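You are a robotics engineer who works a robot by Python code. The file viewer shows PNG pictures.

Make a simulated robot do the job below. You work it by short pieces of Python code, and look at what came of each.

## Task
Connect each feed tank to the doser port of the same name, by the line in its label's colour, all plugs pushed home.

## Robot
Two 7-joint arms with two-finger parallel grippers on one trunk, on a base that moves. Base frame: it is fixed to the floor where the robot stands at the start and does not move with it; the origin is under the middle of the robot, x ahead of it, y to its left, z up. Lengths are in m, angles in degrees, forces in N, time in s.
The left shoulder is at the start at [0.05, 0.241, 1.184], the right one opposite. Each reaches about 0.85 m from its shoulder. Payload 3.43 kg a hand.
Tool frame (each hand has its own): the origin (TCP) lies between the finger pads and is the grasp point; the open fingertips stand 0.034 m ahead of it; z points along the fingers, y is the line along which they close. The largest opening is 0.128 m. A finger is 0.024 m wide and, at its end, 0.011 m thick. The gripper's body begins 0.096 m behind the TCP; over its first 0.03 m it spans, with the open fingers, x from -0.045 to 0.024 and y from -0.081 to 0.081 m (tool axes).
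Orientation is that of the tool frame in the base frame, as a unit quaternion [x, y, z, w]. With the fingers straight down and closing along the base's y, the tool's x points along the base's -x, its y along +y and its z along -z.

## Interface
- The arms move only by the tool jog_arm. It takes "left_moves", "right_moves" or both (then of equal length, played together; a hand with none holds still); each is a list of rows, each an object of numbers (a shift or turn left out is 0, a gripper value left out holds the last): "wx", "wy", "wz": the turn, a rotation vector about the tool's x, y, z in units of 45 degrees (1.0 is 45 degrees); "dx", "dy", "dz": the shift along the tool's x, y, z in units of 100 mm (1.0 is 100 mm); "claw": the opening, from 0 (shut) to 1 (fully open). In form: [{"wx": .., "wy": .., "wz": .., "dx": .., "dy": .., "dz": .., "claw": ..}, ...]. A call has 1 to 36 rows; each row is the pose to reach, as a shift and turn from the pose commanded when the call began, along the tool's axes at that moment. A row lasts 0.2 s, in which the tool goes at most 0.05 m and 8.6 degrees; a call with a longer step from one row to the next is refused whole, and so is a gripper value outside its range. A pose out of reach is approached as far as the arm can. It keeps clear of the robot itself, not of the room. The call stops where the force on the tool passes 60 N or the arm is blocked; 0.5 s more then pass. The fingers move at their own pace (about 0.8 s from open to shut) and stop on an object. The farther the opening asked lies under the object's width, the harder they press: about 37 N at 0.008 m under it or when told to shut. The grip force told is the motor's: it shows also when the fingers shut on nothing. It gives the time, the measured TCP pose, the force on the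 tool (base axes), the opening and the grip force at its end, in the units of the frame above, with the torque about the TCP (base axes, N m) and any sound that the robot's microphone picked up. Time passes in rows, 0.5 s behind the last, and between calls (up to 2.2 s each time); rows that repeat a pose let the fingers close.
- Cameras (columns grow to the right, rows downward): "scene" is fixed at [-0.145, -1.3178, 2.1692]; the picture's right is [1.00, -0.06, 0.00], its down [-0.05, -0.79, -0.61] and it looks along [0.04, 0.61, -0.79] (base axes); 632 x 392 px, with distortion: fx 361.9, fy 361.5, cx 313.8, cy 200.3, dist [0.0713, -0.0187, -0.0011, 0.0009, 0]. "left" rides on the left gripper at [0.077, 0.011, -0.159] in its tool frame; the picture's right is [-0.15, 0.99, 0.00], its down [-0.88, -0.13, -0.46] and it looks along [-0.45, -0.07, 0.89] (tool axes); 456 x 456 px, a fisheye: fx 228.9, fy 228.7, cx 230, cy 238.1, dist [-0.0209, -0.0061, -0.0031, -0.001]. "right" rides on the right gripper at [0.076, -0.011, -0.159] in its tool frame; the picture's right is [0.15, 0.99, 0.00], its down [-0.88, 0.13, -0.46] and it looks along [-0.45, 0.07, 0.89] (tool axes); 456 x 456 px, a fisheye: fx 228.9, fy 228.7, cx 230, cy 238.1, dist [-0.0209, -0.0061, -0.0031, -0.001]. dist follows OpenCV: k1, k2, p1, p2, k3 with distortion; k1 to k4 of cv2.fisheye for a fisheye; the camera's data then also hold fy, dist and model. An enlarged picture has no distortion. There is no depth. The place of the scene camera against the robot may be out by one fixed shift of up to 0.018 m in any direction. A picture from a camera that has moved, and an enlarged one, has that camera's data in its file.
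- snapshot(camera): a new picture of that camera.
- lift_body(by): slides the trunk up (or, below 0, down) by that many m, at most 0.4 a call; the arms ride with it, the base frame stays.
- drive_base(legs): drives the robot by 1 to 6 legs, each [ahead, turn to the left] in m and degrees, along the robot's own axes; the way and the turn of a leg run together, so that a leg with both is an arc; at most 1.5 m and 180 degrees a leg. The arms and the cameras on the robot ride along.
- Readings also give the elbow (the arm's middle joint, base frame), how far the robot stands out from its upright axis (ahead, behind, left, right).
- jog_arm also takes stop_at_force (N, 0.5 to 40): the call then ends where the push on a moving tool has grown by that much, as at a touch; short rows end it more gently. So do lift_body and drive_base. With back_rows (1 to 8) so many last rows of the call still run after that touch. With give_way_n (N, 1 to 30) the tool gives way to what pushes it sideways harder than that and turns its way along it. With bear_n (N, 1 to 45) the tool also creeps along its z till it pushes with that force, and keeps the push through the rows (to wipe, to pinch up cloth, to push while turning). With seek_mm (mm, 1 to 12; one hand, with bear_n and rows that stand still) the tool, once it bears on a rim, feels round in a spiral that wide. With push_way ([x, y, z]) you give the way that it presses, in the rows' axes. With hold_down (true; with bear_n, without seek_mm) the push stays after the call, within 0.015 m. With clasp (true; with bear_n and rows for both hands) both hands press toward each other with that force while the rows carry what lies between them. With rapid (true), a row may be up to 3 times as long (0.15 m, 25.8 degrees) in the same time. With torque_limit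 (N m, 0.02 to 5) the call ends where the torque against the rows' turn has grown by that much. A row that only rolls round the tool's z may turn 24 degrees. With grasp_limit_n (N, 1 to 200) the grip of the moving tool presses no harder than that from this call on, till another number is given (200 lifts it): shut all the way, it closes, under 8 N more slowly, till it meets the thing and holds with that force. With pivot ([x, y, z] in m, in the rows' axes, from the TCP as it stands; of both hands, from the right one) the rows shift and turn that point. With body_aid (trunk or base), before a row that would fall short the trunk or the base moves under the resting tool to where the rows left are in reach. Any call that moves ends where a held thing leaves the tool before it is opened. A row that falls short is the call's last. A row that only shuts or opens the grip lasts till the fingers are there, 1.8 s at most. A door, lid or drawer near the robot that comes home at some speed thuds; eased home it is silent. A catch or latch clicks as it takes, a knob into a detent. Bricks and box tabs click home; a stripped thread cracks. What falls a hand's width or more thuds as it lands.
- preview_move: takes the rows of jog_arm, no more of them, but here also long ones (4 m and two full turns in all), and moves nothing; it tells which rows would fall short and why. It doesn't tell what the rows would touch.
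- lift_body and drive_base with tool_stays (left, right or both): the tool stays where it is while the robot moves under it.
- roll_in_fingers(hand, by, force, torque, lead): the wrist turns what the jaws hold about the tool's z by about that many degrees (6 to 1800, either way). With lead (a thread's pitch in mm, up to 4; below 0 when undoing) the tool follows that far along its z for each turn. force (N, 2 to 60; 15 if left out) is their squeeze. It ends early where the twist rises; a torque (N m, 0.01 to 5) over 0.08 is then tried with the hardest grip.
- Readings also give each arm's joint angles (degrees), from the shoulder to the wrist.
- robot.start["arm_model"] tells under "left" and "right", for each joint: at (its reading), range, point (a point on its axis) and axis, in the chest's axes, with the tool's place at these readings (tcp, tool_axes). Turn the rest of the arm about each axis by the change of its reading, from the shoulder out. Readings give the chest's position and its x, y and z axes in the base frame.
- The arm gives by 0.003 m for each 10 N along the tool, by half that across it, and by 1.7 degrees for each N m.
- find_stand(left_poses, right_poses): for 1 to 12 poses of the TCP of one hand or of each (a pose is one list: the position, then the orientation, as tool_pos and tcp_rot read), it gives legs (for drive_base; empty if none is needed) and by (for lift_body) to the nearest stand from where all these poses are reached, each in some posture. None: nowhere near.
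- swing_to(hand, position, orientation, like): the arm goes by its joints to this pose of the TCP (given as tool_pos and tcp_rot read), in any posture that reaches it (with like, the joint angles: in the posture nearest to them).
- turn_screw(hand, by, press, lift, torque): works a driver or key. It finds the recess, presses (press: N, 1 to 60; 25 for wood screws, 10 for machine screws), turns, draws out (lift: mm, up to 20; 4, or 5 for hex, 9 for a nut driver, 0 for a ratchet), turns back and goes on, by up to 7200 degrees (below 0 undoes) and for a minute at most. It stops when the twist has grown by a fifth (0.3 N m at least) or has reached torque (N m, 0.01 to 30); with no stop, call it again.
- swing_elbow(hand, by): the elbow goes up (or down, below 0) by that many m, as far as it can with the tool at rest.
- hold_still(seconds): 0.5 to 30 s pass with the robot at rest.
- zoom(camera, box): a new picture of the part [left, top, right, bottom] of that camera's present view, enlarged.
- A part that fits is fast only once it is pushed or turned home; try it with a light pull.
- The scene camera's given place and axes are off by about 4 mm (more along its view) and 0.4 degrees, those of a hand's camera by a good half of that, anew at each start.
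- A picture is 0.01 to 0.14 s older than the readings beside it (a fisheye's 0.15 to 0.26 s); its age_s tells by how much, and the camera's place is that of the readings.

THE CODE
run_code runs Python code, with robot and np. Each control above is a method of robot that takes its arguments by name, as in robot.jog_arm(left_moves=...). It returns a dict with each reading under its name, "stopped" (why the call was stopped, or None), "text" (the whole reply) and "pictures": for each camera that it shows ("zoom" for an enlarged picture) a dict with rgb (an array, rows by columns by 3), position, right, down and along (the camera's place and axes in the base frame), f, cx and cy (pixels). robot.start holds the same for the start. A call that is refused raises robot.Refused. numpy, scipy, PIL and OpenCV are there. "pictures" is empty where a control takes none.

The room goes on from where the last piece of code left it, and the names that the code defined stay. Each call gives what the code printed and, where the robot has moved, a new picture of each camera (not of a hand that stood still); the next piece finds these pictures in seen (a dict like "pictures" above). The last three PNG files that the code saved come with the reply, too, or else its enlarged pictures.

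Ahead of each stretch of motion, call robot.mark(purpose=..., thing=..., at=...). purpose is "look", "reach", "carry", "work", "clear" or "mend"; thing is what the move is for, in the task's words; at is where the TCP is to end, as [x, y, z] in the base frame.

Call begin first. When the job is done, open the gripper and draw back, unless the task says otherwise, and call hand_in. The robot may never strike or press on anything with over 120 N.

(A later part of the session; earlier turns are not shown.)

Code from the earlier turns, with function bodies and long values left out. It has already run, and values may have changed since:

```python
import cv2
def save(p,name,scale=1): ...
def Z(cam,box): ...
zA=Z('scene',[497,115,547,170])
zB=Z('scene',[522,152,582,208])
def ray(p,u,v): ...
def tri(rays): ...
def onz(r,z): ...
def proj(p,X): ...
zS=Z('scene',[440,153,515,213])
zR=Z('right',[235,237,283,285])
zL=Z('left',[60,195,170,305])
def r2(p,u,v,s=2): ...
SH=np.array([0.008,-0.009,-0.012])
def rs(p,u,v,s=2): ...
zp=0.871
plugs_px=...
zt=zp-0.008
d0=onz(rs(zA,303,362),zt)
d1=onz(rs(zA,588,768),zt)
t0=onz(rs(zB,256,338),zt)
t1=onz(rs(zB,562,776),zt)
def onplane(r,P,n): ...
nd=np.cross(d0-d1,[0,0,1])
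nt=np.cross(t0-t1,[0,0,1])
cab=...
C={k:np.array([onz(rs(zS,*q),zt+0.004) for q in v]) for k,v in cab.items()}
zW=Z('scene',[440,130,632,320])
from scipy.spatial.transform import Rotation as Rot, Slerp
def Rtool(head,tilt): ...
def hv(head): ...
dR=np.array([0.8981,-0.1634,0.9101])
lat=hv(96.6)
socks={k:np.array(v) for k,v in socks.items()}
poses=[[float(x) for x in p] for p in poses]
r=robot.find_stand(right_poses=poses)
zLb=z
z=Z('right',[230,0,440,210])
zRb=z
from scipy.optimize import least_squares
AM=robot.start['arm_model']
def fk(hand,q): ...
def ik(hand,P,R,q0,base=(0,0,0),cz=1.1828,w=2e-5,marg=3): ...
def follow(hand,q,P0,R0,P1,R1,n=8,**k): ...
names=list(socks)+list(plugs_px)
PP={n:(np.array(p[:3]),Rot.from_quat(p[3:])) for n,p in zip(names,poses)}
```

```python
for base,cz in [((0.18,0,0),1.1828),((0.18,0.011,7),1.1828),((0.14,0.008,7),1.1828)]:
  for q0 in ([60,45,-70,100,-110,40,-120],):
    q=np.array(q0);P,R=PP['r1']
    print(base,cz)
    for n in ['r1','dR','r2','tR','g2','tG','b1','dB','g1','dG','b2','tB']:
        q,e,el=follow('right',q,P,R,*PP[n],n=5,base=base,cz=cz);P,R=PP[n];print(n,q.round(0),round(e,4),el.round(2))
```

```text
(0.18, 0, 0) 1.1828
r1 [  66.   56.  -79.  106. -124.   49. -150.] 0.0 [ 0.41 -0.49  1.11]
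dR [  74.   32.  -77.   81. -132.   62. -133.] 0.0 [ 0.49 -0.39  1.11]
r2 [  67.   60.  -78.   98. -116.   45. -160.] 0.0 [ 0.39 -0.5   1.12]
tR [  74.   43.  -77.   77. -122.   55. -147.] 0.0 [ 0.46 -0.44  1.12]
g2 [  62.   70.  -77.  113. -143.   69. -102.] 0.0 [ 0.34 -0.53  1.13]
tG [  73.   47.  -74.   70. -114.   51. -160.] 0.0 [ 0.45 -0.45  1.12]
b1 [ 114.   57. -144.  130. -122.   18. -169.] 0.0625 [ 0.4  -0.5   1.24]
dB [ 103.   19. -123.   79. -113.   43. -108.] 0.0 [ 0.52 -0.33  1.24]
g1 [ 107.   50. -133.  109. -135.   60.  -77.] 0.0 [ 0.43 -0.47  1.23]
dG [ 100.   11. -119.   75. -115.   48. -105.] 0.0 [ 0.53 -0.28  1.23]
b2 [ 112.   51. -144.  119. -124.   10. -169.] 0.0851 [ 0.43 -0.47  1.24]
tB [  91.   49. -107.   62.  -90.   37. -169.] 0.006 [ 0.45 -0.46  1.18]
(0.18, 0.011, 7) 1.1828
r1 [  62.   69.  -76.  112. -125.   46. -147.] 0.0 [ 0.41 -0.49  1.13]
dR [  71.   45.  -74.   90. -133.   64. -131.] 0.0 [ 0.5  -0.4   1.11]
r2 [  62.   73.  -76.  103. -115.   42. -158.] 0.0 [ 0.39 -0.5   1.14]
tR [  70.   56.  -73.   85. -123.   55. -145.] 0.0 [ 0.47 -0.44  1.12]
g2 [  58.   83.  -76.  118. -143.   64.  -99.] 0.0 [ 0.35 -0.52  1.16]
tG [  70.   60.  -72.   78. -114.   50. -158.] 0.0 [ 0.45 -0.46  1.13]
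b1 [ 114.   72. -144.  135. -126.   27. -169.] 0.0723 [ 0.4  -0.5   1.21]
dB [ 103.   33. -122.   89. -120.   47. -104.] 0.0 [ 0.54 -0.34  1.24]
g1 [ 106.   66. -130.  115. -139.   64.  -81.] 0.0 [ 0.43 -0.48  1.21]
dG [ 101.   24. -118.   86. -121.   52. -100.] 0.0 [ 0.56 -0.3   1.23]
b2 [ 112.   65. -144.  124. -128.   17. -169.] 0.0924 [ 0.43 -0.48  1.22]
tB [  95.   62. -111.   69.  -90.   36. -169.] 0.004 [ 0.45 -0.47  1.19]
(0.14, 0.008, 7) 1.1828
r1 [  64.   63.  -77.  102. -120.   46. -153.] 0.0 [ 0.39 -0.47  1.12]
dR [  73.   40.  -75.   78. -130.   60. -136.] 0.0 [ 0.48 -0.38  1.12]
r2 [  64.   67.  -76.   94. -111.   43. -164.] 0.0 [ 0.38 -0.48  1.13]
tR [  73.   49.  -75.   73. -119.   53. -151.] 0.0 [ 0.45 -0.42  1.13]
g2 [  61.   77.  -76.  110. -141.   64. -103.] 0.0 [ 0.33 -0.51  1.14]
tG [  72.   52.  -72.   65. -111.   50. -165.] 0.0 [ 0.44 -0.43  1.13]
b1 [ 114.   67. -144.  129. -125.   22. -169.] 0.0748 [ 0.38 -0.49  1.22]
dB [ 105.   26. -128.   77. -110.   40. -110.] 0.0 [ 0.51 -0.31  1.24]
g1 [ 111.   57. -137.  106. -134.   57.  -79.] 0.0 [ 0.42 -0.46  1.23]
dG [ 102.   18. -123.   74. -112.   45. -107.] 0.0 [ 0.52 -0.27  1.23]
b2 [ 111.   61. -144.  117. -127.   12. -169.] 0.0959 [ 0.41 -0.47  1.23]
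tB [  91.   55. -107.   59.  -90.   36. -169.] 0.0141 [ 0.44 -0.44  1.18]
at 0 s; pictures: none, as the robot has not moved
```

```python
TILT=42
def RT(head,tilt=None): return Rtool(head,TILT if tilt is None else tilt)*Rot.from_euler('z',180,degrees=True)
heads=dict(b1=84.5,b2=89.3,r1=26.4,r2=22.7,g1=-24.5,g2=-23.4,**{k:6.6 for k in socks})
PP2={n:(PP[n][0],RT(heads[n])) for n in names}
for base,cz in [((0.15,0.011,7),1.1828)]:
  for q0 in ([64,60,-77,100,-120,45,30],[45,45,-45,100,-140,60,30]):
    q=np.array(q0);P,R=PP2['r1']
    for n in ['r1','dR','r2','tR','g1','dG','b2','tB','b1','dB','g2','tG']:
        q,e,el=follow('right',q,P,R,*PP2[n],n=5,base=base,cz=cz);P,R=PP2[n];print(n,q.round(0),round(e,4),el.round(2))
    print()
base=(0.15,0.011,7)
Ph=PP2['r1'][0]+np.array([0,0,0.11])-hv(26.4)*0.05
qh,e,el=ik('right',Ph,RT(26.4),[64,60,-77,100,-120,45,30],base=base);print(Ph,qh,e,el)
Rb=Rot.from_euler('z',7,degrees=True).as_matrix()
for s in np.linspace(0,1,9):
    p,r,pts=fk('right',np.array(AM['right']['at'])*(1-s)+qh*s);print((Rb@p+[0.15,0.011,1.183]).round(3),(Rb@r[:,2]).round(2),(Rb@pts[3]+[0.15,0.011,1.183]).round(2))
# fingertip shape from left camera
Pl=np.array(robot.start['left_tool_pos']);Rl=Rot.from_quat(robot.start['left_tcp_rot'])
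for q in [(852,243),(891,370),(678,762),(440,785)]:
    X=onplane(r2(zL,*q),Pl+Rl.apply([0,-0.064,0]),Rl.apply([0,1,0]));print(Rl.inv().apply(X-Pl))
zF1=Z('right',[120,180,185,245]);save(zF1,'a.png',2)
zF2=Z('right',[280,200,345,265]);save(zF2,'b.png',2)
zF3=Z('scene',[405,75,460,140]);save(zF3,'c.png',2)
```

```text
r1 [  63.   66.  -77.  106. -123.   43.   30.] 0.0 [ 0.39 -0.48  1.12]
dR [  72.   42.  -75.   83. -133.   60.   47.] 0.0 [ 0.48 -0.39  1.11]
r2 [  63.   69.  -76.   97. -113.   39.   19.] 0.0 [ 0.38 -0.49  1.13]
tR [  72.   52.  -74.   78. -122.   51.   32.] 0.0 [ 0.45 -0.43  1.12]
g1 [  61.   67.  -75.  109. -147.   73.   83.] 0.0 [ 0.39 -0.48  1.12]
dG [  74.   25.  -77.   79. -141.   68.   59.] 0.0 [ 0.52 -0.3   1.11]
b2 [ 57.  65. -66.  93. -66.  63. -67.] 0.0 [ 0.39 -0.48  1.11]
tB [  71.   57.  -71.   58. -101.   45.    1.] 0.0 [ 0.44 -0.45  1.13]
b1 [ 54.  77. -70. 113. -68.  51. -58.] 0.0 [ 0.34 -0.51  1.14]
dB [  68.   33.  -69.   82. -141.   67.   50.] 0.0 [ 0.5  -0.34  1.09]
g2 [  50.   78.  -67.  113. -145.   65.   79.] 0.0 [ 0.33 -0.51  1.14]
tG [  66.   55.  -64.   70. -116.   50.   17.] 0.0 [ 0.44 -0.44  1.11]

r1 [  38.   59.  -44.  106. -126.   54.   19.] 0.0 [ 0.38 -0.47  1.06]
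dR [  56.   35.  -48.   83. -144.   69.   35.] 0.0 [ 0.47 -0.36  1.05]
r2 [  38.   63.  -42.   97. -118.   50.   11.] 0.0 [ 0.37 -0.48  1.07]
tR [  55.   45.  -45.   78. -133.   62.   23.] 0.0 [ 0.45 -0.41  1.06]
g1 [  35.   59.  -41.  109. -154.   81.   70.] 0.0 [ 0.37 -0.47  1.05]
dG [  60.   19.  -55.   79. -154.   76.   46.] 0.0 [ 0.5  -0.28  1.04]
b2 [ 39.  58. -39.  93. -78.  74. -63.] 0.0 [ 0.38 -0.46  1.06]
tB [  57.   51.  -41.   58. -116.   55.   -4.] 0.0 [ 0.44 -0.43  1.08]
b1 [ 27.  72. -38. 113. -76.  60. -54.] 0.0 [ 0.33 -0.5   1.09]
dB [  55.   26.  -46.   82. -152.   75.   38.] 0.0 [ 0.48 -0.31  1.03]
g2 [  19.   71.  -28.  113. -149.   71.   68.] 0.0 [ 0.32 -0.5   1.08]
tG [  52.   47.  -36.   70. -128.   61.    9.] 0.0 [ 0.44 -0.42  1.06]

[ 0.7071 -0.23    1.008 ] [  72.2323   77.3045  -70.1087  118.6982 -109.3225   55.2961   26.088 ] 3.4497040956448075e-06 [ 0.3491 -0.508   1.163 ]
[ 0.52  -0.229  1.28 ] [-0.  0. -1.] [ 0.3  -0.41  1.42]
[ 0.547 -0.302  1.261] [ 0.14  0.02 -0.99] [ 0.27 -0.45  1.39]
[ 0.567 -0.367  1.228] [ 0.25  0.03 -0.97] [ 0.25 -0.48  1.35]
[ 0.585 -0.41   1.182] [ 0.33  0.04 -0.94] [ 0.23 -0.5   1.31]
[ 0.607 -0.426  1.129] [ 0.39  0.06 -0.92] [ 0.24 -0.52  1.27]
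[ 0.634 -0.413  1.08 ] [ 0.45  0.1  -0.89] [ 0.25 -0.53  1.23]
[ 0.665 -0.371  1.042] [ 0.5   0.15 -0.85] [ 0.28 -0.53  1.19]
[ 0.691 -0.307  1.018] [ 0.56  0.21 -0.8 ] [ 0.31 -0.52  1.17]
[ 0.707 -0.23   1.008] [ 0.6   0.3  -0.74] [ 0.35 -0.51  1.16]
[ 0.0108 -0.064   0.0319]
[-0.0121 -0.064   0.0316]
[-0.0128 -0.064  -0.0574]
[ 0.0108 -0.064  -0.0836]
5.87 times; it has an f, cx and cy of its own
5.90 times; it has an f, cx and cy of its own
6.06 times; it has an f, cx and cy of its own
at 0 s; pictures: a.png, b.png, c.png
```

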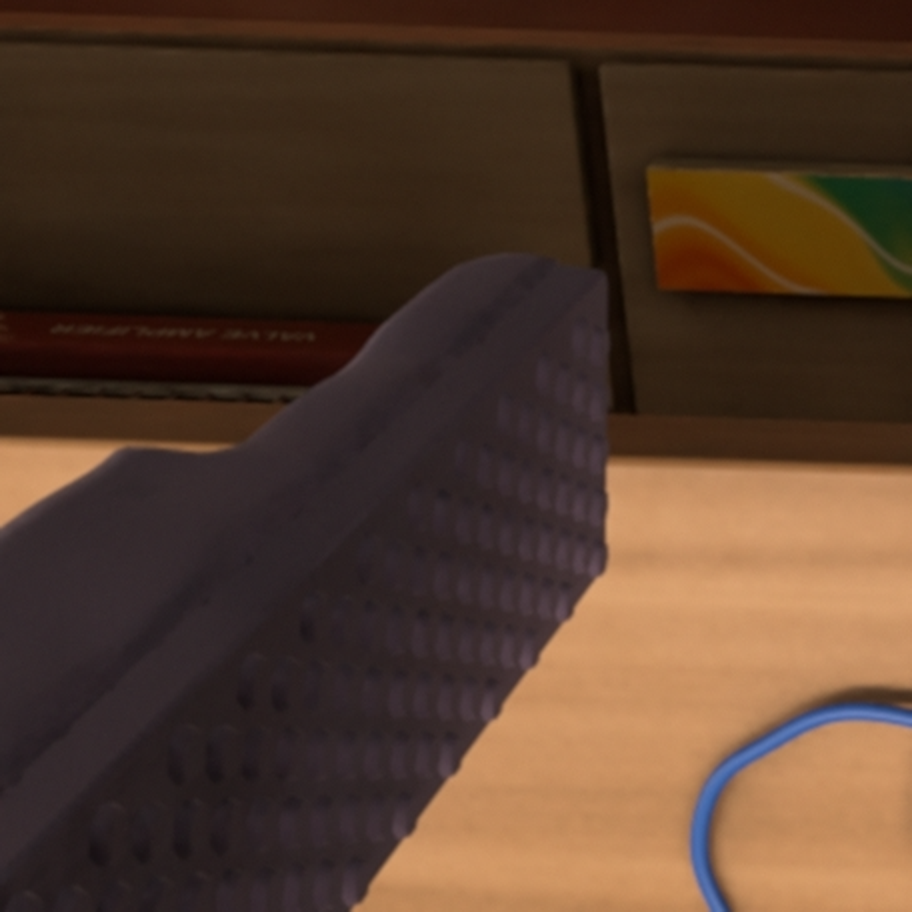

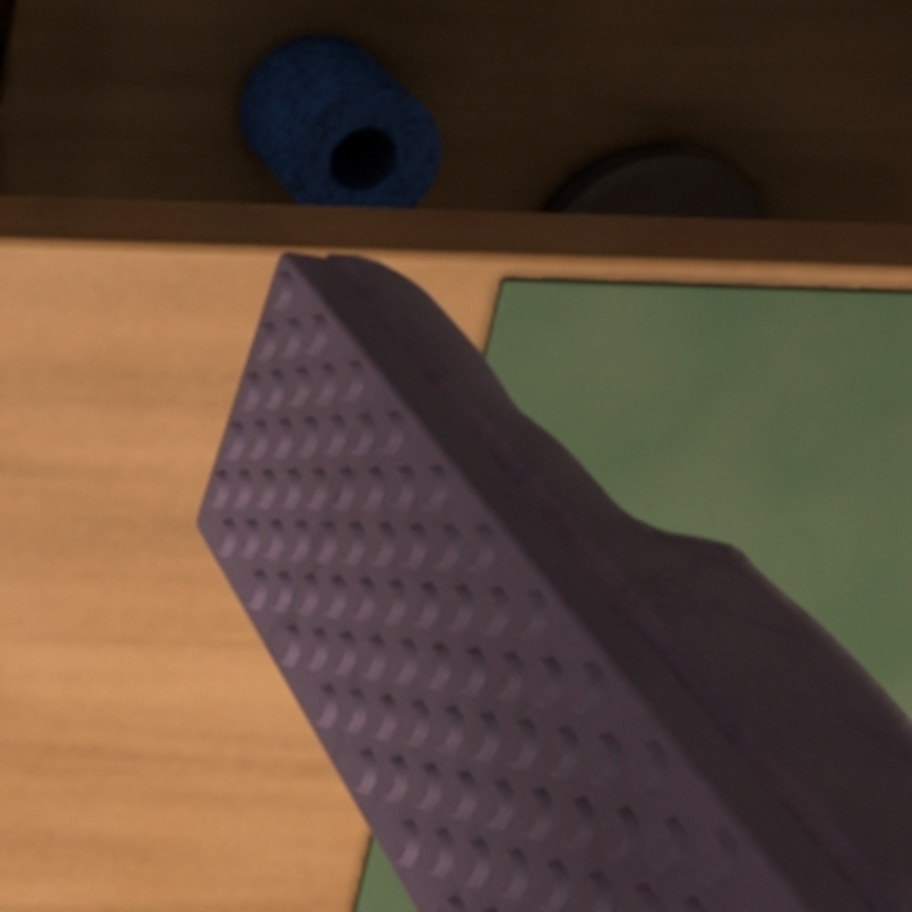

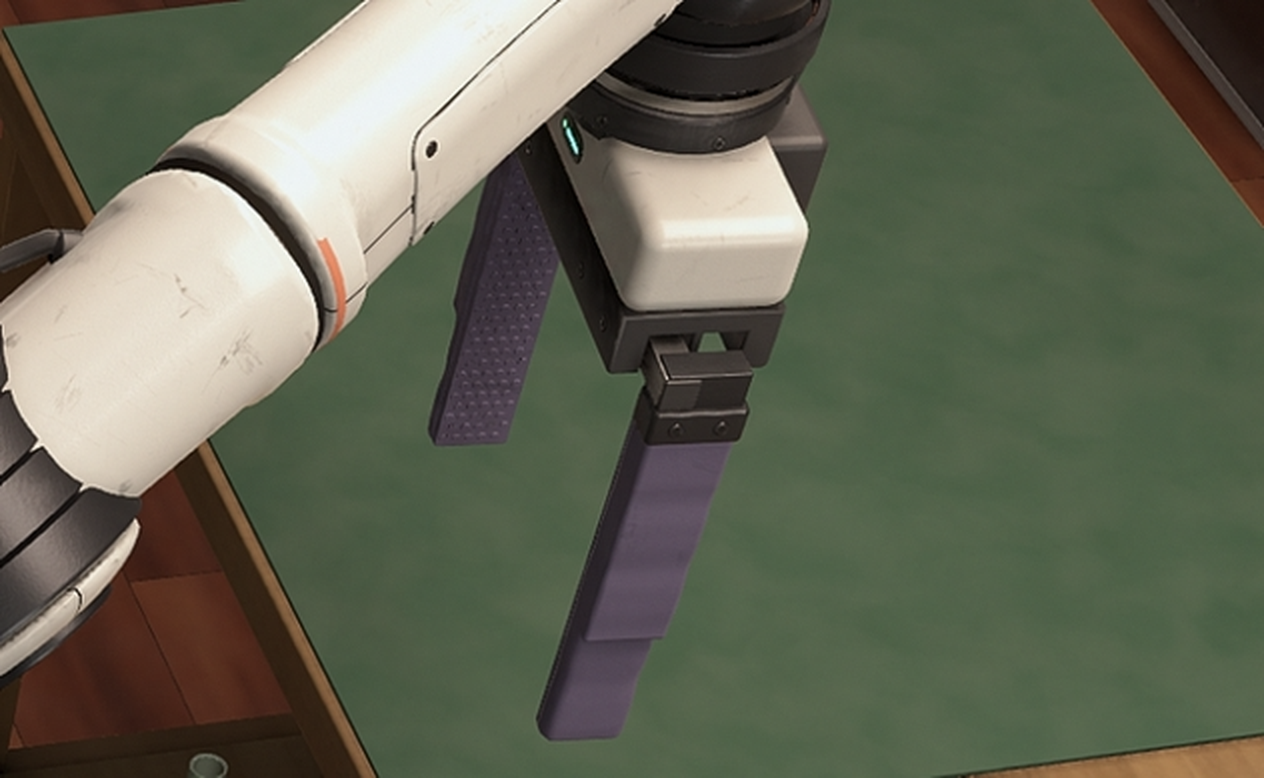

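```python
TILT=45
P0=np.array(robot.start['right_tool_pos']);R0=Rot.from_quat(robot.start['right_tcp_rot'])
for z_,y,qs in [(zF1,-0.064,[(604,270),(606,570)]),(zF2,0.064,[(284,252),(196,522)])]:
    for q,x in zip(qs,(0.012,-0.012)):
        X=P0+R0.apply([x,y,0.034]);o,d=r2(z_,*q);e=(X-o)-d*((X-o)@d);print('finger resid (tool)',R0.inv().apply(e))
robot.mark(purpose='reach',thing='red line, plug for the IRON doser port',at=[0.707,-0.23,1.0])
r=robot.drive_base(legs=[[0.15,7]]);print(r['text'])
bx=r['robot x, y, heading']
if r['stopped'] is None:
    Ph=np.array([0.707,-0.23,1.0])
    qh,e,el=ik('right',Ph,RT(26.4),[55,68,-55,118,-118,55,20],base=bx);print(qh,e,el)
    r=robot.swing_to(hand='right',position=Ph.tolist(),orientation=RT(26.4).as_quat().tolist(),like=qh.tolist());print(r['text'])
```

```text
finger resid (tool) [-0.0006 -0.0003 -0.0003]
finger resid (tool) [-0.0006 -0.0005 -0.0004]
finger resid (tool) [-0.0005 -0.0028  0.001 ]
finger resid (tool) [-0.001  -0.0027  0.0006]
t: 1.7
left_tool_pos: [0.6108, 0.1485, 1.1702]
left_tcp_rot: [-0.063, 0.998, 0.0, 0.001]
left_force: [1.1, -0.4, 0.4]
left_moment: [0.02, -0.01, 0.03]
left_grip_width: 0.1279
left_gripper_force: 0.0
left_joint angles: [112.7, 19.1, -82.0, 77.3, -71.5, 109.0, -117.0]
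left_elbow: [0.4355, 0.3716, 1.304]
right_tool_pos: [0.523, -0.2298, 1.281]
right_tcp_rot: [-0.062, 0.998, 0.0, 0.0]
right_force: [0.5, -1.1, -0.6]
right_moment: [-0.05, 0.03, 0.02]
right_grip_width: 0.1282
right_gripper_force: 0.1
right_joint angles: [-9.1, 137.5, 43.8, 94.9, -38.0, 106.5, -143.8]
right_elbow: [0.3085, -0.4183, 1.415]
trunk travel left (down, up): [-0.355, 0.046]
robot x, y, heading: [0.1536, 0.0091, 7.2]
stands out: [0.517, 0.28, 0.39, 0.515]
chest position: [0.1534, 0.0101, 1.1842]
chest axes: [[0.9924, 0.1233, -0.0007], [-0.1233, 0.9924, -0.0001], [0.0007, 0.0002, 1.0]]
[  53.7251   78.0864  -53.3005  121.2344 -114.3266   53.0769   27.0833] 2.237700825763387e-06 [ 0.3418 -0.5125  1.1454]
t: 5.6
left_tool_pos: [0.6108, 0.1485, 1.1705]
left_tcp_rot: [-0.063, 0.998, 0.0, 0.001]
left_force: [-0.7, -0.3, 0.8]
left_moment: [0.0, 0.04, 0.0]
left_grip_width: 0.1279
left_gripper_force: 0.0
left_joint angles: [112.7, 19.1, -82.1, 77.3, -71.5, 109.0, -117.0]
left_elbow: [0.4358, 0.3731, 1.3015]
right_tool_pos: [0.7076, -0.23, 0.9994]
right_tcp_rot: [0.899, 0.213, 0.372, -0.089]
right_force: [0.5, -0.4, 0.9]
right_moment: [0.01, -0.02, -0.02]
right_grip_width: 0.1282
right_gripper_force: 0.0
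right_joint angles: [51.5, 77.2, -50.9, 120.8, -114.5, 53.7, 26.3]
right_elbow: [0.3441, -0.5129, 1.1409]
trunk travel left (down, up): [-0.355, 0.046]
robot x, y, heading: [0.1497, 0.0054, 6.9]
stands out: [0.576, 0.28, 0.389, 0.607]
chest position: [0.1534, 0.01, 1.1846]
chest axes: [[0.9924, 0.1235, 0.0], [-0.1235, 0.9924, 0.0], [0.0, 0.0, 1.0]]
at 6 s; pictures: scene, right, left
```

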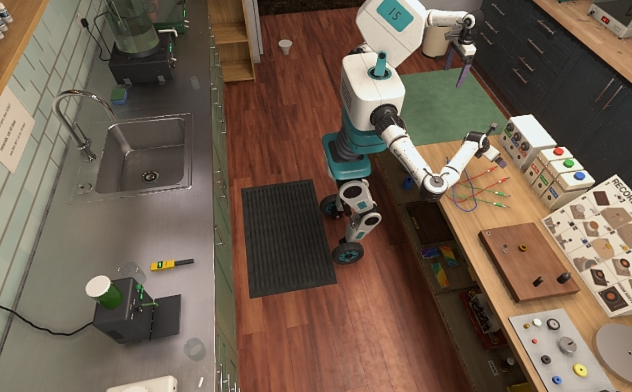

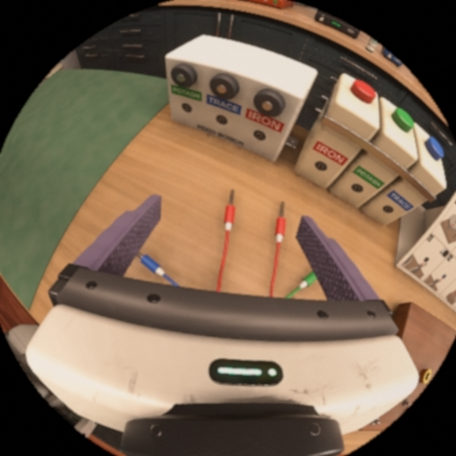

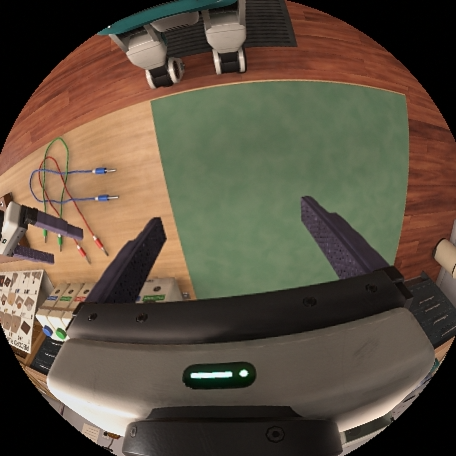

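```python
ST=r
def pose(r,h='right'): return np.array(r[h+'_tool_pos']),Rot.from_quat(r[h+'_tcp_rot'])
print({k:v for k,v in seen['right'].items() if k!='rgb'})
def fullproj(p,X):
    d=np.array(X)-p['position'];c=np.array([d@p['right'],d@p['down'],d@p['along']])
    k=p['dist'];f=p['f'];fy=p.get('fy',f)
    if len(k)==4:
        rr=np.hypot(c[0],c[1]);th=np.arctan2(rr,c[2]);td=th*(1+k[0]*th**2+k[1]*th**4+k[2]*th**6+k[3]*th**8)
        return np.array([p['cx']+f*td*c[0]/rr,p['cy']+fy*td*c[1]/rr])
    return cv2.projectPoints(c[None],np.zeros(3),np.zeros(3),np.array([[f,0,p['cx']],[0,fy,p['cy']],[0,0,1.]]),np.array(k,float))[0].ravel()
CAM={}
def refresh(cams=('right','left','scene')):
    for c in cams: CAM[c]=robot.snapshot(camera=c)['pictures'][c]
def ZX(cam,X,half=30):
    u,v=fullproj(CAM[cam],X);H,W=CAM[cam]['rgb'].shape[:2]
    b=[max(0,int(u-half)),max(0,int(v-half)),min(W,int(u+half)),min(H,int(v+half))]
    return robot.zoom(camera=cam,box=b)['pictures']['zoom']
def rectify(p,P,ex,ey,w,h,res=0.0001):
    xs=(np.arange(int(w/res))-int(w/res)/2+.5)*res;ys=(np.arange(int(h/res))-int(h/res)/2+.5)*res
    X=P+xs[None,:,None]*ex+ys[:,None,None]*ey-p['position'];z=X@p['along']
    return cv2.remap(p['rgb'],(p['cx']+p['f']*(X@p['right'])/z).astype('f4'),(p['cy']+p['f']*(X@p['down'])/z).astype('f4'),cv2.INTER_CUBIC),xs,ys
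from scipy import ndimage as ndi
UP=np.array([0,0,1.])
def find_sock(p,S,head=6.6,W=0.06):
    ex=-hv(head+90);ey=-UP
    im,xs,ys=rectify(p,S,ex,ey,W,W,0.0002)
    g=im.astype(float).max(2);gs=ndi.gaussian_filter(g,20);n=len(xs)
    yy,xx=np.mgrid[:n,:n];sat=im.max(2).astype(float)-im.min(2)
    sc=ndi.gaussian_filter(g+sat,20)+1e3*(np.hypot(xx-n/2,yy-n/2)>n/2-55)
    cy,cx=np.unravel_index(np.argmin(sc),sc.shape);g=ndi.gaussian_filter(g,1.5)
    for it in range(3):
        pts=[];rr=np.arange(32,68,0.25)
        for a in np.linspace(0,2*np.pi,72,endpoint=False):
            pr=ndi.map_coordinates(g,[cy+rr*np.sin(a),cx+rr*np.cos(a)],order=1,mode='nearest');i=np.argmax(ndi.gaussian_filter1d(pr,6,order=1))
            pts.append([cx+rr[i]*np.cos(a),cy+rr[i]*np.sin(a)])
        pts=np.array(pts);s=least_squares(lambda c:np.hypot(*(pts-c[:2]).T)-c[2],[cx,cy,50],loss='cauchy');cx,cy,rad=s.x
    X=S+ex*(cx-n/2+.5)*0.0002+ey*(cy-n/2+.5)*0.0002
    v=im.copy();cv2.circle(v,(int(round(cx)),int(round(cy))),int(round(rad)),(0,255,0),1);cv2.drawMarker(v,(int(round(cx)),int(round(cy))),(0,255,0),0,6)
    o=np.array(p['position']);d=(X-o)/np.linalg.norm(X-o)
    return (o,d),X,rad*0.0002,v
refresh()
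OBS=[]  # (name,cam,toolpose,ray)
vs=[];vs2=[]
for k,S in socks.items():
    a,X,rad,v=find_sock(ZX('right',S),S);vs.append(v);OBS.append((k,'right',pose(ST),a))
    b,X2,rad2,v=find_sock(ZX('scene',S-SH,25),S-SH);vs2.append(v);OBS.append((k,'scene',None,b))
    print(k,X,round(rad,4),X2+SH,round(rad2,4))
save(np.vstack([np.hstack(vs),np.hstack(vs2)]),'a.png')
zP=Z('right',[215,180,295,260]);save(zP,'b.png',2)
zQ=Z('left',[35,185,125,275]);save(zQ,'c.png',2)
```

```text
{'position': array([ 0.6494, -0.2455,  1.1667]), 'right': array([ 0.5356, -0.838 ,  0.1042]), 'down': array([-0.7872, -0.5402, -0.2974]), 'along': array([ 0.3055,  0.0772, -0.9491]), 'f': 228.9, 'cx': 230.0, 'cy': 238.1, 'fy': 228.7, 'dist': array([-0.0209, -0.0061, -0.0031, -0.001 ]), 'model': 'fisheye', 'age_s': 0.223}
dG [ 0.8839 -0.0414  0.9091] 0.0105 [ 0.8827 -0.0319  0.9093] 0.0105
dB [ 0.8915 -0.107   0.909 ] 0.0105 [ 0.8904 -0.0975  0.9096] 0.0105
dR [ 0.8992 -0.1728  0.9089] 0.0105 [ 0.8981 -0.1636  0.9097] 0.0105
tR [ 0.9122 -0.2789  0.9081] 0.0106 [ 0.911  -0.2686  0.9093] 0.0105
tG [ 0.9202 -0.3491  0.9082] 0.0106 [ 0.919  -0.3386  0.9094] 0.0105
tB [ 0.9283 -0.4194  0.9083] 0.0105 [ 0.927  -0.4084  0.9098] 0.0105
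5.43 times; it has an f, cx and cy of its own
2.73 times; it has an f, cx and cy of its own
at 6 s; pictures: a.png, b.png, c.png
```

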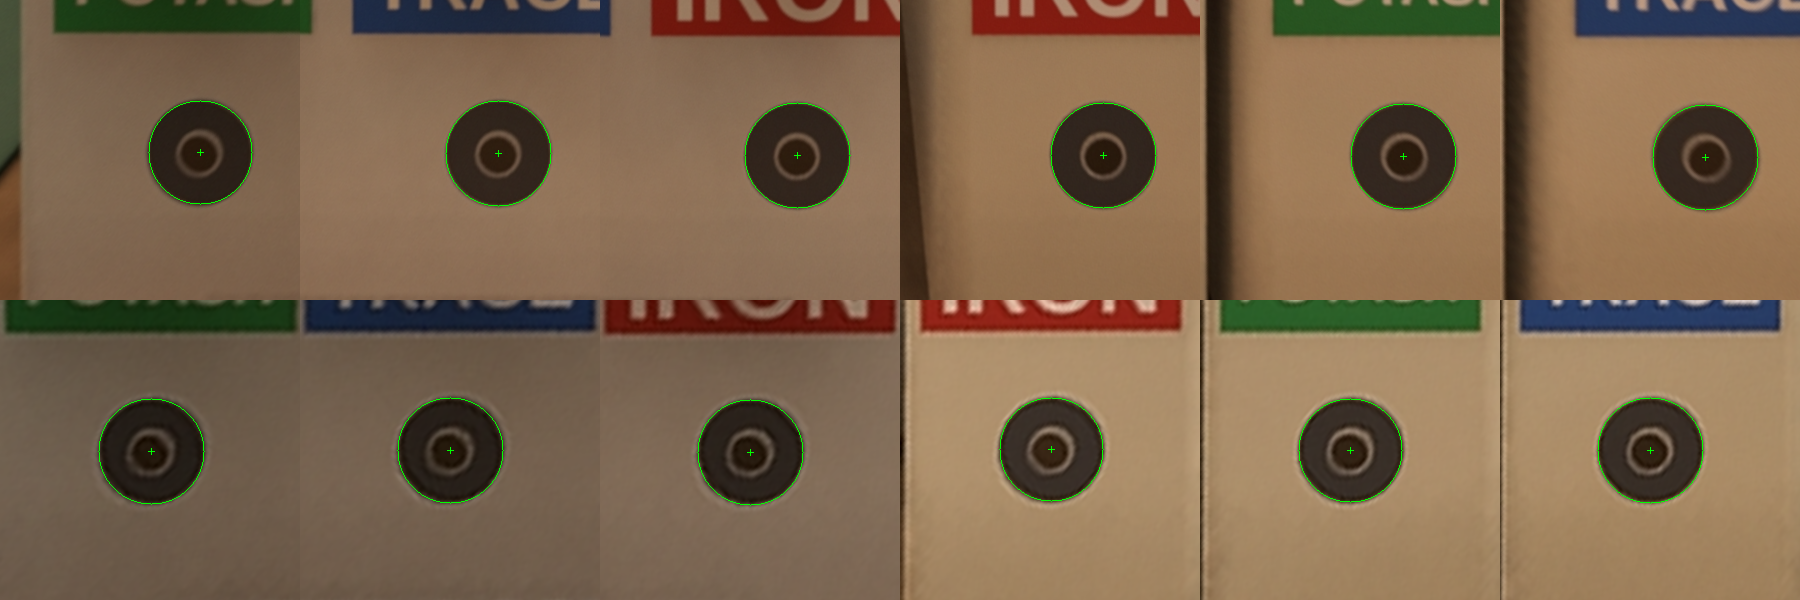

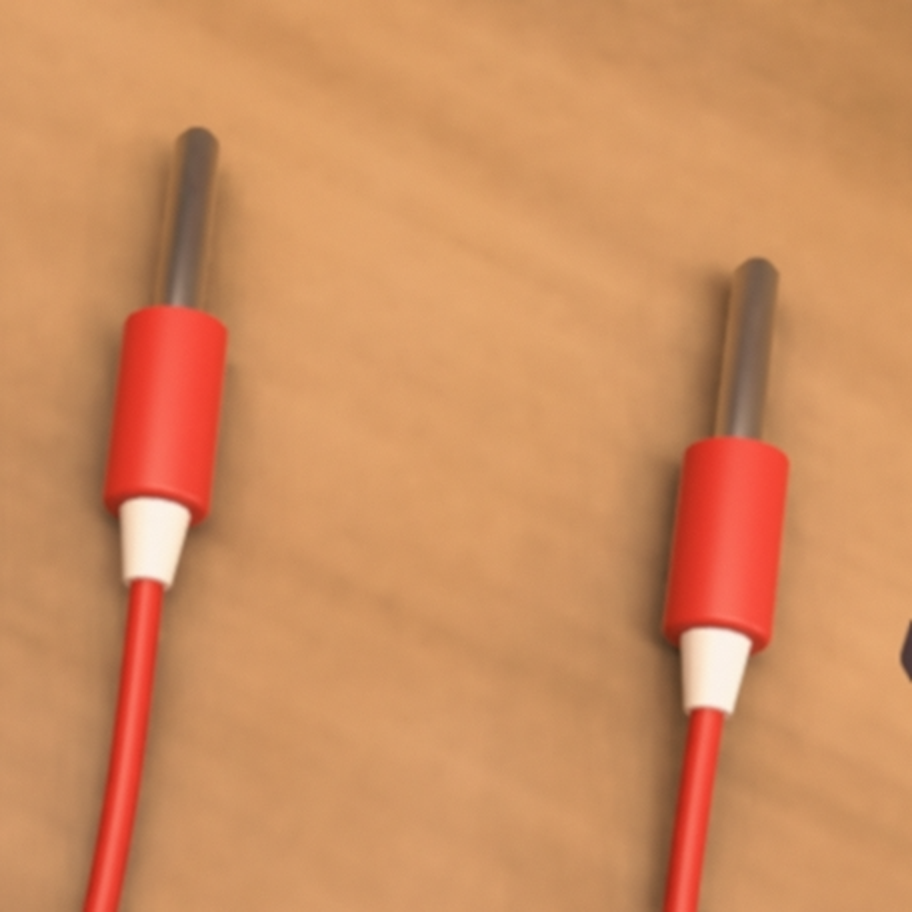

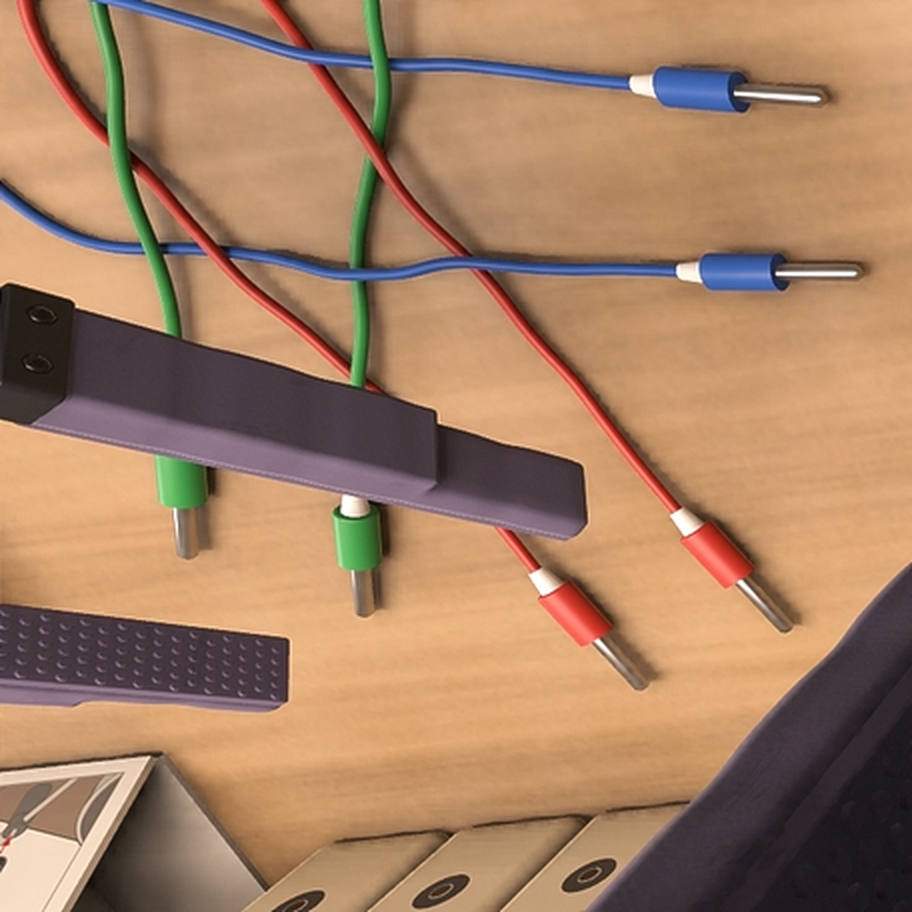

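```python
S0=robot.start
def add(n,cam,st,p,q): OBS.append((n,cam,None if cam=='scene' else pose(st,cam),r2(p,*q)))
for k,(t,b) in plugs_px.items(): add(k+'t','scene',None,zS,t);add(k+'b','scene',None,zS,b)
for n,q in dict(b1t=(727,389),b1b=(406,321),b2t=(629,641),b2b=(318,600)).items(): add(n,'right',S0,zR,q)
for n,q in dict(b2t=(882,474),b1b=(688,352),g2b=(306,657),r1b=(727,681)).items(): add(n,'left',S0,zL,q)
for n,q in dict(r1t=(198,128),r1b=(147,586),r2t=(758,258),r2b=(708,712)).items(): add(n,'right',ST,zP,q)
for n,q in dict(b1t=(828,97),b1b=(632,84),b2t=(862,270),b2b=(679,271),r1t=(789,630),r1b=(677,513),r2t=(643,688),r2b=(536,572),g1t=(365,615),g2t=(187,557),tR=(589,875),tG=(441,891)).items(): add(n,'left',ST,zQ,q)
KN=[] # known points
for z_,y,qs in [(zF1,-0.0648,[(604,270),(606,570)]),(zF2,0.0648,[(284,252),(196,522)])]:
    for q,x in zip(qs,(0.012,-0.012)): KN.append((P0+R0.apply([x,y,0.034]),'right',pose(S0),r2(z_,*q)))
CAL={c:np.zeros(6) for c in ('right','left','scene')}
def corr(cam,ps,ry,c=None):
    c=CAL[cam] if c is None else c;o,d=ry
    if ps is not None: M=ps[1].as_matrix();t=M@c[:3];w=M@c[3:]
    else: t=c[:3];w=c[3:]
    d=d+np.cross(w,d);return o+t,d/np.linalg.norm(d)
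def BA(verbose=True):
    global PT
    nm=sorted({o[0] for o in OBS});nm=[n for n in nm if sum(o[0]==n for o in OBS)>1];ix={n:i for i,n in enumerate(nm)}
    x0=np.r_[np.zeros(18),np.concatenate([tri([o[3] for o in OBS if o[0]==n])[0] for n in nm])];ci=dict(right=0,left=6,scene=12)
    def res(X,cam,ps,ry,x):
        o,d=corr(cam,ps,ry,x[ci[cam]:ci[cam]+6]);return (X-o)-d*((X-o)@d)
    def f(x):
        Pn=x[18:].reshape(-1,3);out=[x[:18]/np.r_[[.0015]*3,[.0025]*3,[.0015]*3,[.0025]*3,[.01]*3,[.005]*3]]
        for n,cam,ps,ry in OBS:
            if n in ix: out.append(res(Pn[ix[n]],cam,ps,ry,x)/(0.0003 if n in socks else 0.0007 if cam!='right' else 0.0004))
        for X,cam,ps,ry in KN: out.append(res(X,cam,ps,ry,x)/0.0004)
        zs=np.array([Pn[ix[n]][2] for n in socks]);out.append((zs-zs.mean())/0.0002)
        return np.concatenate(out)
    s=least_squares(f,x0,x_scale=0.001,loss='soft_l1')
    for c,i in ci.items(): CAL[c]=s.x[i:i+6]
    PT={n:s.x[18:].reshape(-1,3)[i] for n,i in ix.items()}
    if verbose:
        print(CAL,'rms',np.sqrt((s.fun**2).mean()),'max',np.abs(s.fun).max());sd=np.sqrt(np.diag(np.linalg.inv(s.jac.T@s.jac)))[18:].reshape(-1,3)
        for n in nm: print(n,PT[n],sd[ix[n]])
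BA()
for k in plugs_px:
    d=PT[k+'t']-PT[k+'b'];print(k,np.linalg.norm(d),np.degrees(np.arctan2(d[1],d[0])))
for a,b in [('dG','dR'),('tR','tB'),('dG','tB')]:
    d=PT[a]-PT[b];print(np.linalg.norm(d),np.degrees(np.arctan2(d[1],d[0])))
```

```text
{'right': array([-0.0019, -0.0014,  0.0009,  0.002 ,  0.0047, -0.0024]), 'left': array([ 0.0028,  0.0004, -0.0007, -0.0002,  0.0008,  0.0042]), 'scene': array([-0.0011, -0.0069, -0.0043, -0.0048, -0.    , -0.0056])} rms 0.4373271680228424 max 1.881931838769099
b1b [ 0.5861 -0.1694  0.8664] [0.0007 0.0005 0.0013]
b1t [ 0.5929 -0.103   0.8649] [0.0008 0.0006 0.0014]
b2b [ 0.6526 -0.1743  0.8679] [0.0008 0.0006 0.0013]
b2t [ 0.6554 -0.1083  0.8643] [0.0008 0.0006 0.0013]
dB [ 0.89   -0.1053  0.9093] [0.0012 0.0007 0.0012]
dG [ 0.8822 -0.04    0.9093] [0.0013 0.001  0.0012]
dR [ 0.8977 -0.1709  0.9093] [0.0012 0.0005 0.0012]
g1t [ 0.8015 -0.3645  0.8645] [0.0011 0.0008 0.0014]
g2b [ 0.7108 -0.3989  0.8662] [0.0012 0.0008 0.0015]
g2t [ 0.7706 -0.4251  0.8662] [0.0011 0.0009 0.0015]
r1b [ 0.7534 -0.2112  0.8662] [0.0008 0.0004 0.0013]
r1t [ 0.8129 -0.1813  0.866 ] [0.0008 0.0005 0.0013]
r2b [ 0.7805 -0.2804  0.8662] [0.0008 0.0004 0.0014]
r2t [ 0.8413 -0.2549  0.8665] [0.001  0.0005 0.0014]
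tB [ 0.9263 -0.4156  0.9093] [0.0012 0.0009 0.0011]
tG [ 0.9182 -0.3459  0.9093] [0.0011 0.0007 0.0012]
tR [ 0.9101 -0.2763  0.9093] [0.0011 0.0005 0.0011]
b1 0.06675277992590664 84.12757660690262
b2 0.06617245790709697 87.62308618692958
r1 0.06653228395055848 26.725080313234013
r2 0.06592698138811573 22.714025859602017
Traceback (most recent call last):
  File "code12", line 39, in <module>
    d=PT[k+'t']-PT[k+'b'];print(k,np.linalg.norm(d),np.degrees(np.arctan2(d[1],d[0])))
                ~~^^^^^^^
KeyError: 'g1b'
at 6 s; pictures: none, as the robot has not moved
```

```python
HS=6.7
for k in socks: socks[k]=PT[k].copy()
def show(r):
    P,R=pose(r);M=R.as_matrix()
    print('t',r['t'],'stop:',r['stopped'],'P',P,'head %.1f tilt %.1f roll %.1f'%(np.degrees(np.arctan2(M[0,1],-M[1,1])),np.degrees(np.arccos(-M[2,2])),np.degrees(np.arcsin(M[2,1]))),'F',r['right_force'],'M',r['right_moment'],'w',r['right_grip_width'],r['right_gripper_force'],'q',r['right_joint angles'],'el',r['right_elbow'])
    for l in r['text'].split('\n'):
        if not l.startswith(('t:','left_','right_','trunk','robot x','stands','chest')): print('   ',l)
def rows_for(wps,claw=None,speed=0.2,wspeed=36,blend=0.04,ease=True,claw_by=0.6):
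    P,R=pose(ST);Ps=[P]+[np.array(w[0],float) for w in wps];Rs=[R]
    for w in wps: Rs.append(w[1] if w[1] is not None else Rs[-1])
    T=np.r_[0,np.cumsum([max(np.linalg.norm(Ps[i+1]-Ps[i])/speed,np.degrees((Rs[i].inv()*Rs[i+1]).magnitude())/wspeed,1e-3) for i in range(len(wps))])]
    V=np.array([np.r_[R.inv().apply(p-P),(R.inv()*r).as_rotvec()] for p,r in zip(Ps,Rs)])
    def at(t):
        L=lambda t:np.array([np.interp(t,T,V[:,j]) for j in range(6)])
        for i in range(1,len(T)-1):
            b=min(blend/speed,(T[i]-T[i-1])/2,(T[i+1]-T[i])/2)
            if abs(t-T[i])<b:
                s=(t-T[i]+b)/(2*b);return (1-s)**2*L(T[i]-b)+2*s*(1-s)*V[i]+s*s*L(T[i]+b)
        return L(t)
    n=1
    while True:
        w=np.ones(n)
        if ease and n>1:
            w=np.minimum(1,np.minimum(np.arange(n)*0.35+0.4,np.arange(n)[::-1]*0.35+0.3))
        if w.sum()*0.2>=T[-1]-1e-6: break
        n+=1
    rows=[];c0=min(1,ST['right_grip_width']/0.128)
    for i,t in enumerate(np.cumsum(w)/w.sum()*T[-1]):
        v=at(t);row=dict(zip(('dx','dy','dz'),(v[:3]*10).tolist()));row.update(zip(('wx','wy','wz'),(np.degrees(v[3:])/45).tolist()))
        if claw is not None: row['claw']=float(c0+(claw/0.128-c0)*min(1,(i+1)/(claw_by*n)))
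        rows.append(row)
    return rows
def jog(rows,**k):
    global ST
    ST=robot.jog_arm(right_moves=rows,**k);show(ST);return ST
def go(wps,jk={},check=True,**k):
    rows=rows_for(wps,**k)
    if check:
        pv=robot.preview_move(right_moves=rows);print('preview:',pv['text'][:300])
        if 'short' in pv['text'] and 'no row' not in pv['text'].lower() and 'none' not in pv['text'].lower(): raise Exception('short')
    return jog(rows,**jk)
def cpic(cam,p,st=None):
    st=st or ST;q=dict(p);c=CAL[cam]
    if cam!='scene': M=pose(st,cam)[1].as_matrix();t=M@c[:3];w=M@c[3:]
    else: t=c[:3];w=c[3:]
    q['position']=p['position']+t
    for a in ('right','down','along'): q[a]=Rot.from_rotvec(w).apply(p[a])
    return q
def grid(p,P,ex,ey,w,h,res=0.0001,step=0.005):
    im,xs,ys=rectify(p,P,ex,ey,w,h,res);im=im.copy();ov=im.copy()
    for i in range(-40,41):
        u=int(round(len(xs)/2+i*step/res));v=int(round(len(ys)/2+i*step/res));c=(255,255,0) if i==0 else (255,255,255)
        cv2.line(ov,(u,0),(u,len(ys)),c,1);cv2.line(ov,(0,v),(len(xs),v),c,1)
    return cv2.addWeighted(im,0.6,ov,0.4,0)
q=cpic('right',zP)
save(np.hstack([grid(q,PT[k+'t']-hv(h)*0.028,-hv(h+90),-hv(h),0.04,0.09) for k,h in (('r1',26.7),('r2',22.7))]),'a.png')
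ZT=0.8587
def grasp_tcp(tip,head,clear=0.0007): 
    P=np.array(tip)-hv(head)*0.0646;P[2]=ZT+0.0325+clear;return P
Pg=grasp_tcp(PT['r1t'],26.7)
robot.mark(purpose='reach',thing='red line, plug for the IRON doser port',at=Pg.tolist())
go([(Pg+[0,0,0.04],RT(26.7)),(Pg+[0,0,0.006],None)],claw=0.036,speed=0.16)
```

```text
preview: every row is in reach
t 7.2 stop: None P [ 0.7551 -0.211   0.8983] head 26.5 tilt 44.8 roll -0.1 F [0.2, -0.4, 0.1] M [-0.01, 0.03, 0.0] w 0.0362 0.0 q [44.4, 64.3, -55.7, 106.6, -126.9, 45.4, 25.0] el [0.3793, -0.4826, 1.0861]
    right joints allow a turn about the tool's z of: [210.0, -210.0]
at 7 s; pictures: scene, right, a.png
```

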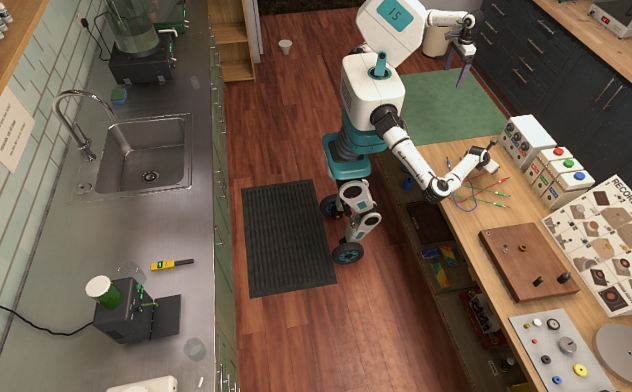

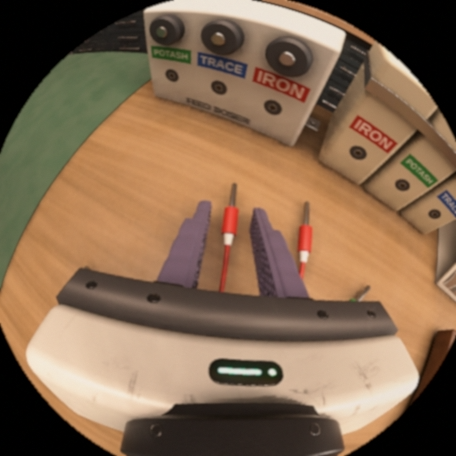

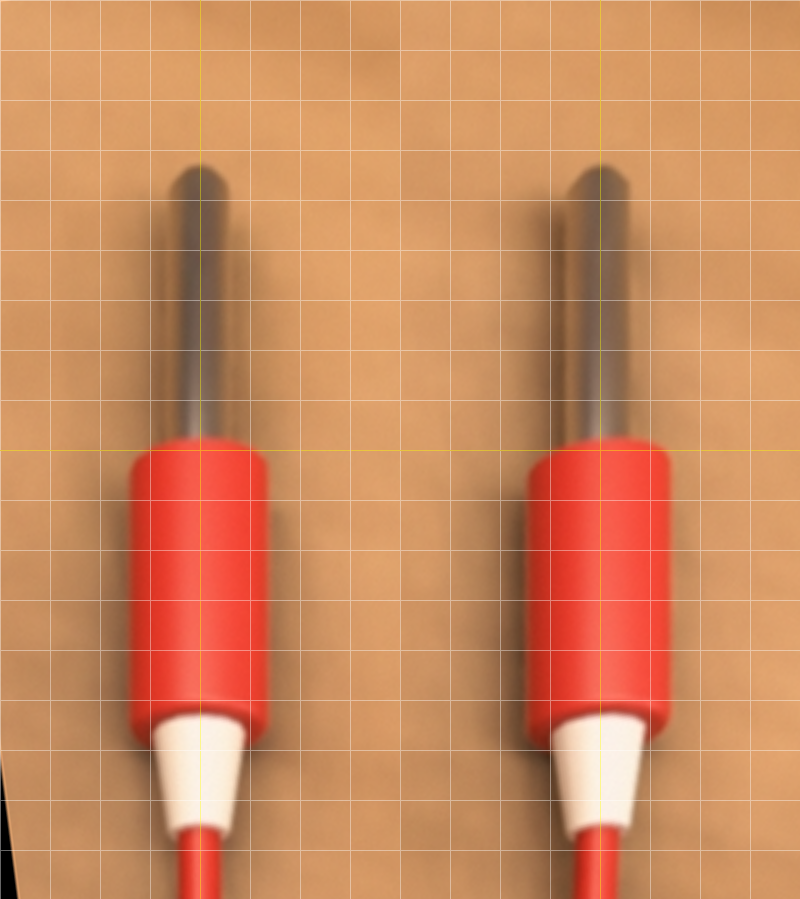

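```python
def obs_socks(keys):
    vs=[]
    for k in keys:
        a,X,rad,v=find_sock(ZX('right',socks[k]),socks[k],HS,0.04);vs.append(v)
        Xc=onplane(corr('right',pose(ST),a),socks[k],hv(HS));print(k,'resid',Xc-socks[k],round(rad,4))
        if abs(rad-0.0105)<0.0004: OBS.append((k,'right',pose(ST),a))
    return np.hstack(vs)
refresh()
save(obs_socks(socks),'a.png')
zP=Z('right',[190,175,275,260]);save(zP,'b.png',2)
zQ=ZX('scene',PT['r1t']-hv(26)*0.04+[0,0,0.01],22);save(zQ,'c.png',2)
```

```text
dG resid [ 0.0001 -0.0006 -0.0008] 0.0103
dB resid [ 0.0001 -0.0004 -0.0011] 0.0104
dR resid [ 0.     -0.0003 -0.0013] 0.0104
tR resid [ 0.     -0.0002 -0.0017] 0.0105
tG resid [ 0.     -0.     -0.0017] 0.0105
tB resid [ 0.     -0.0001 -0.002 ] 0.0105
5.15 times; it has an f, cx and cy of its own
at 7 s; pictures: a.png, b.png, c.png
```

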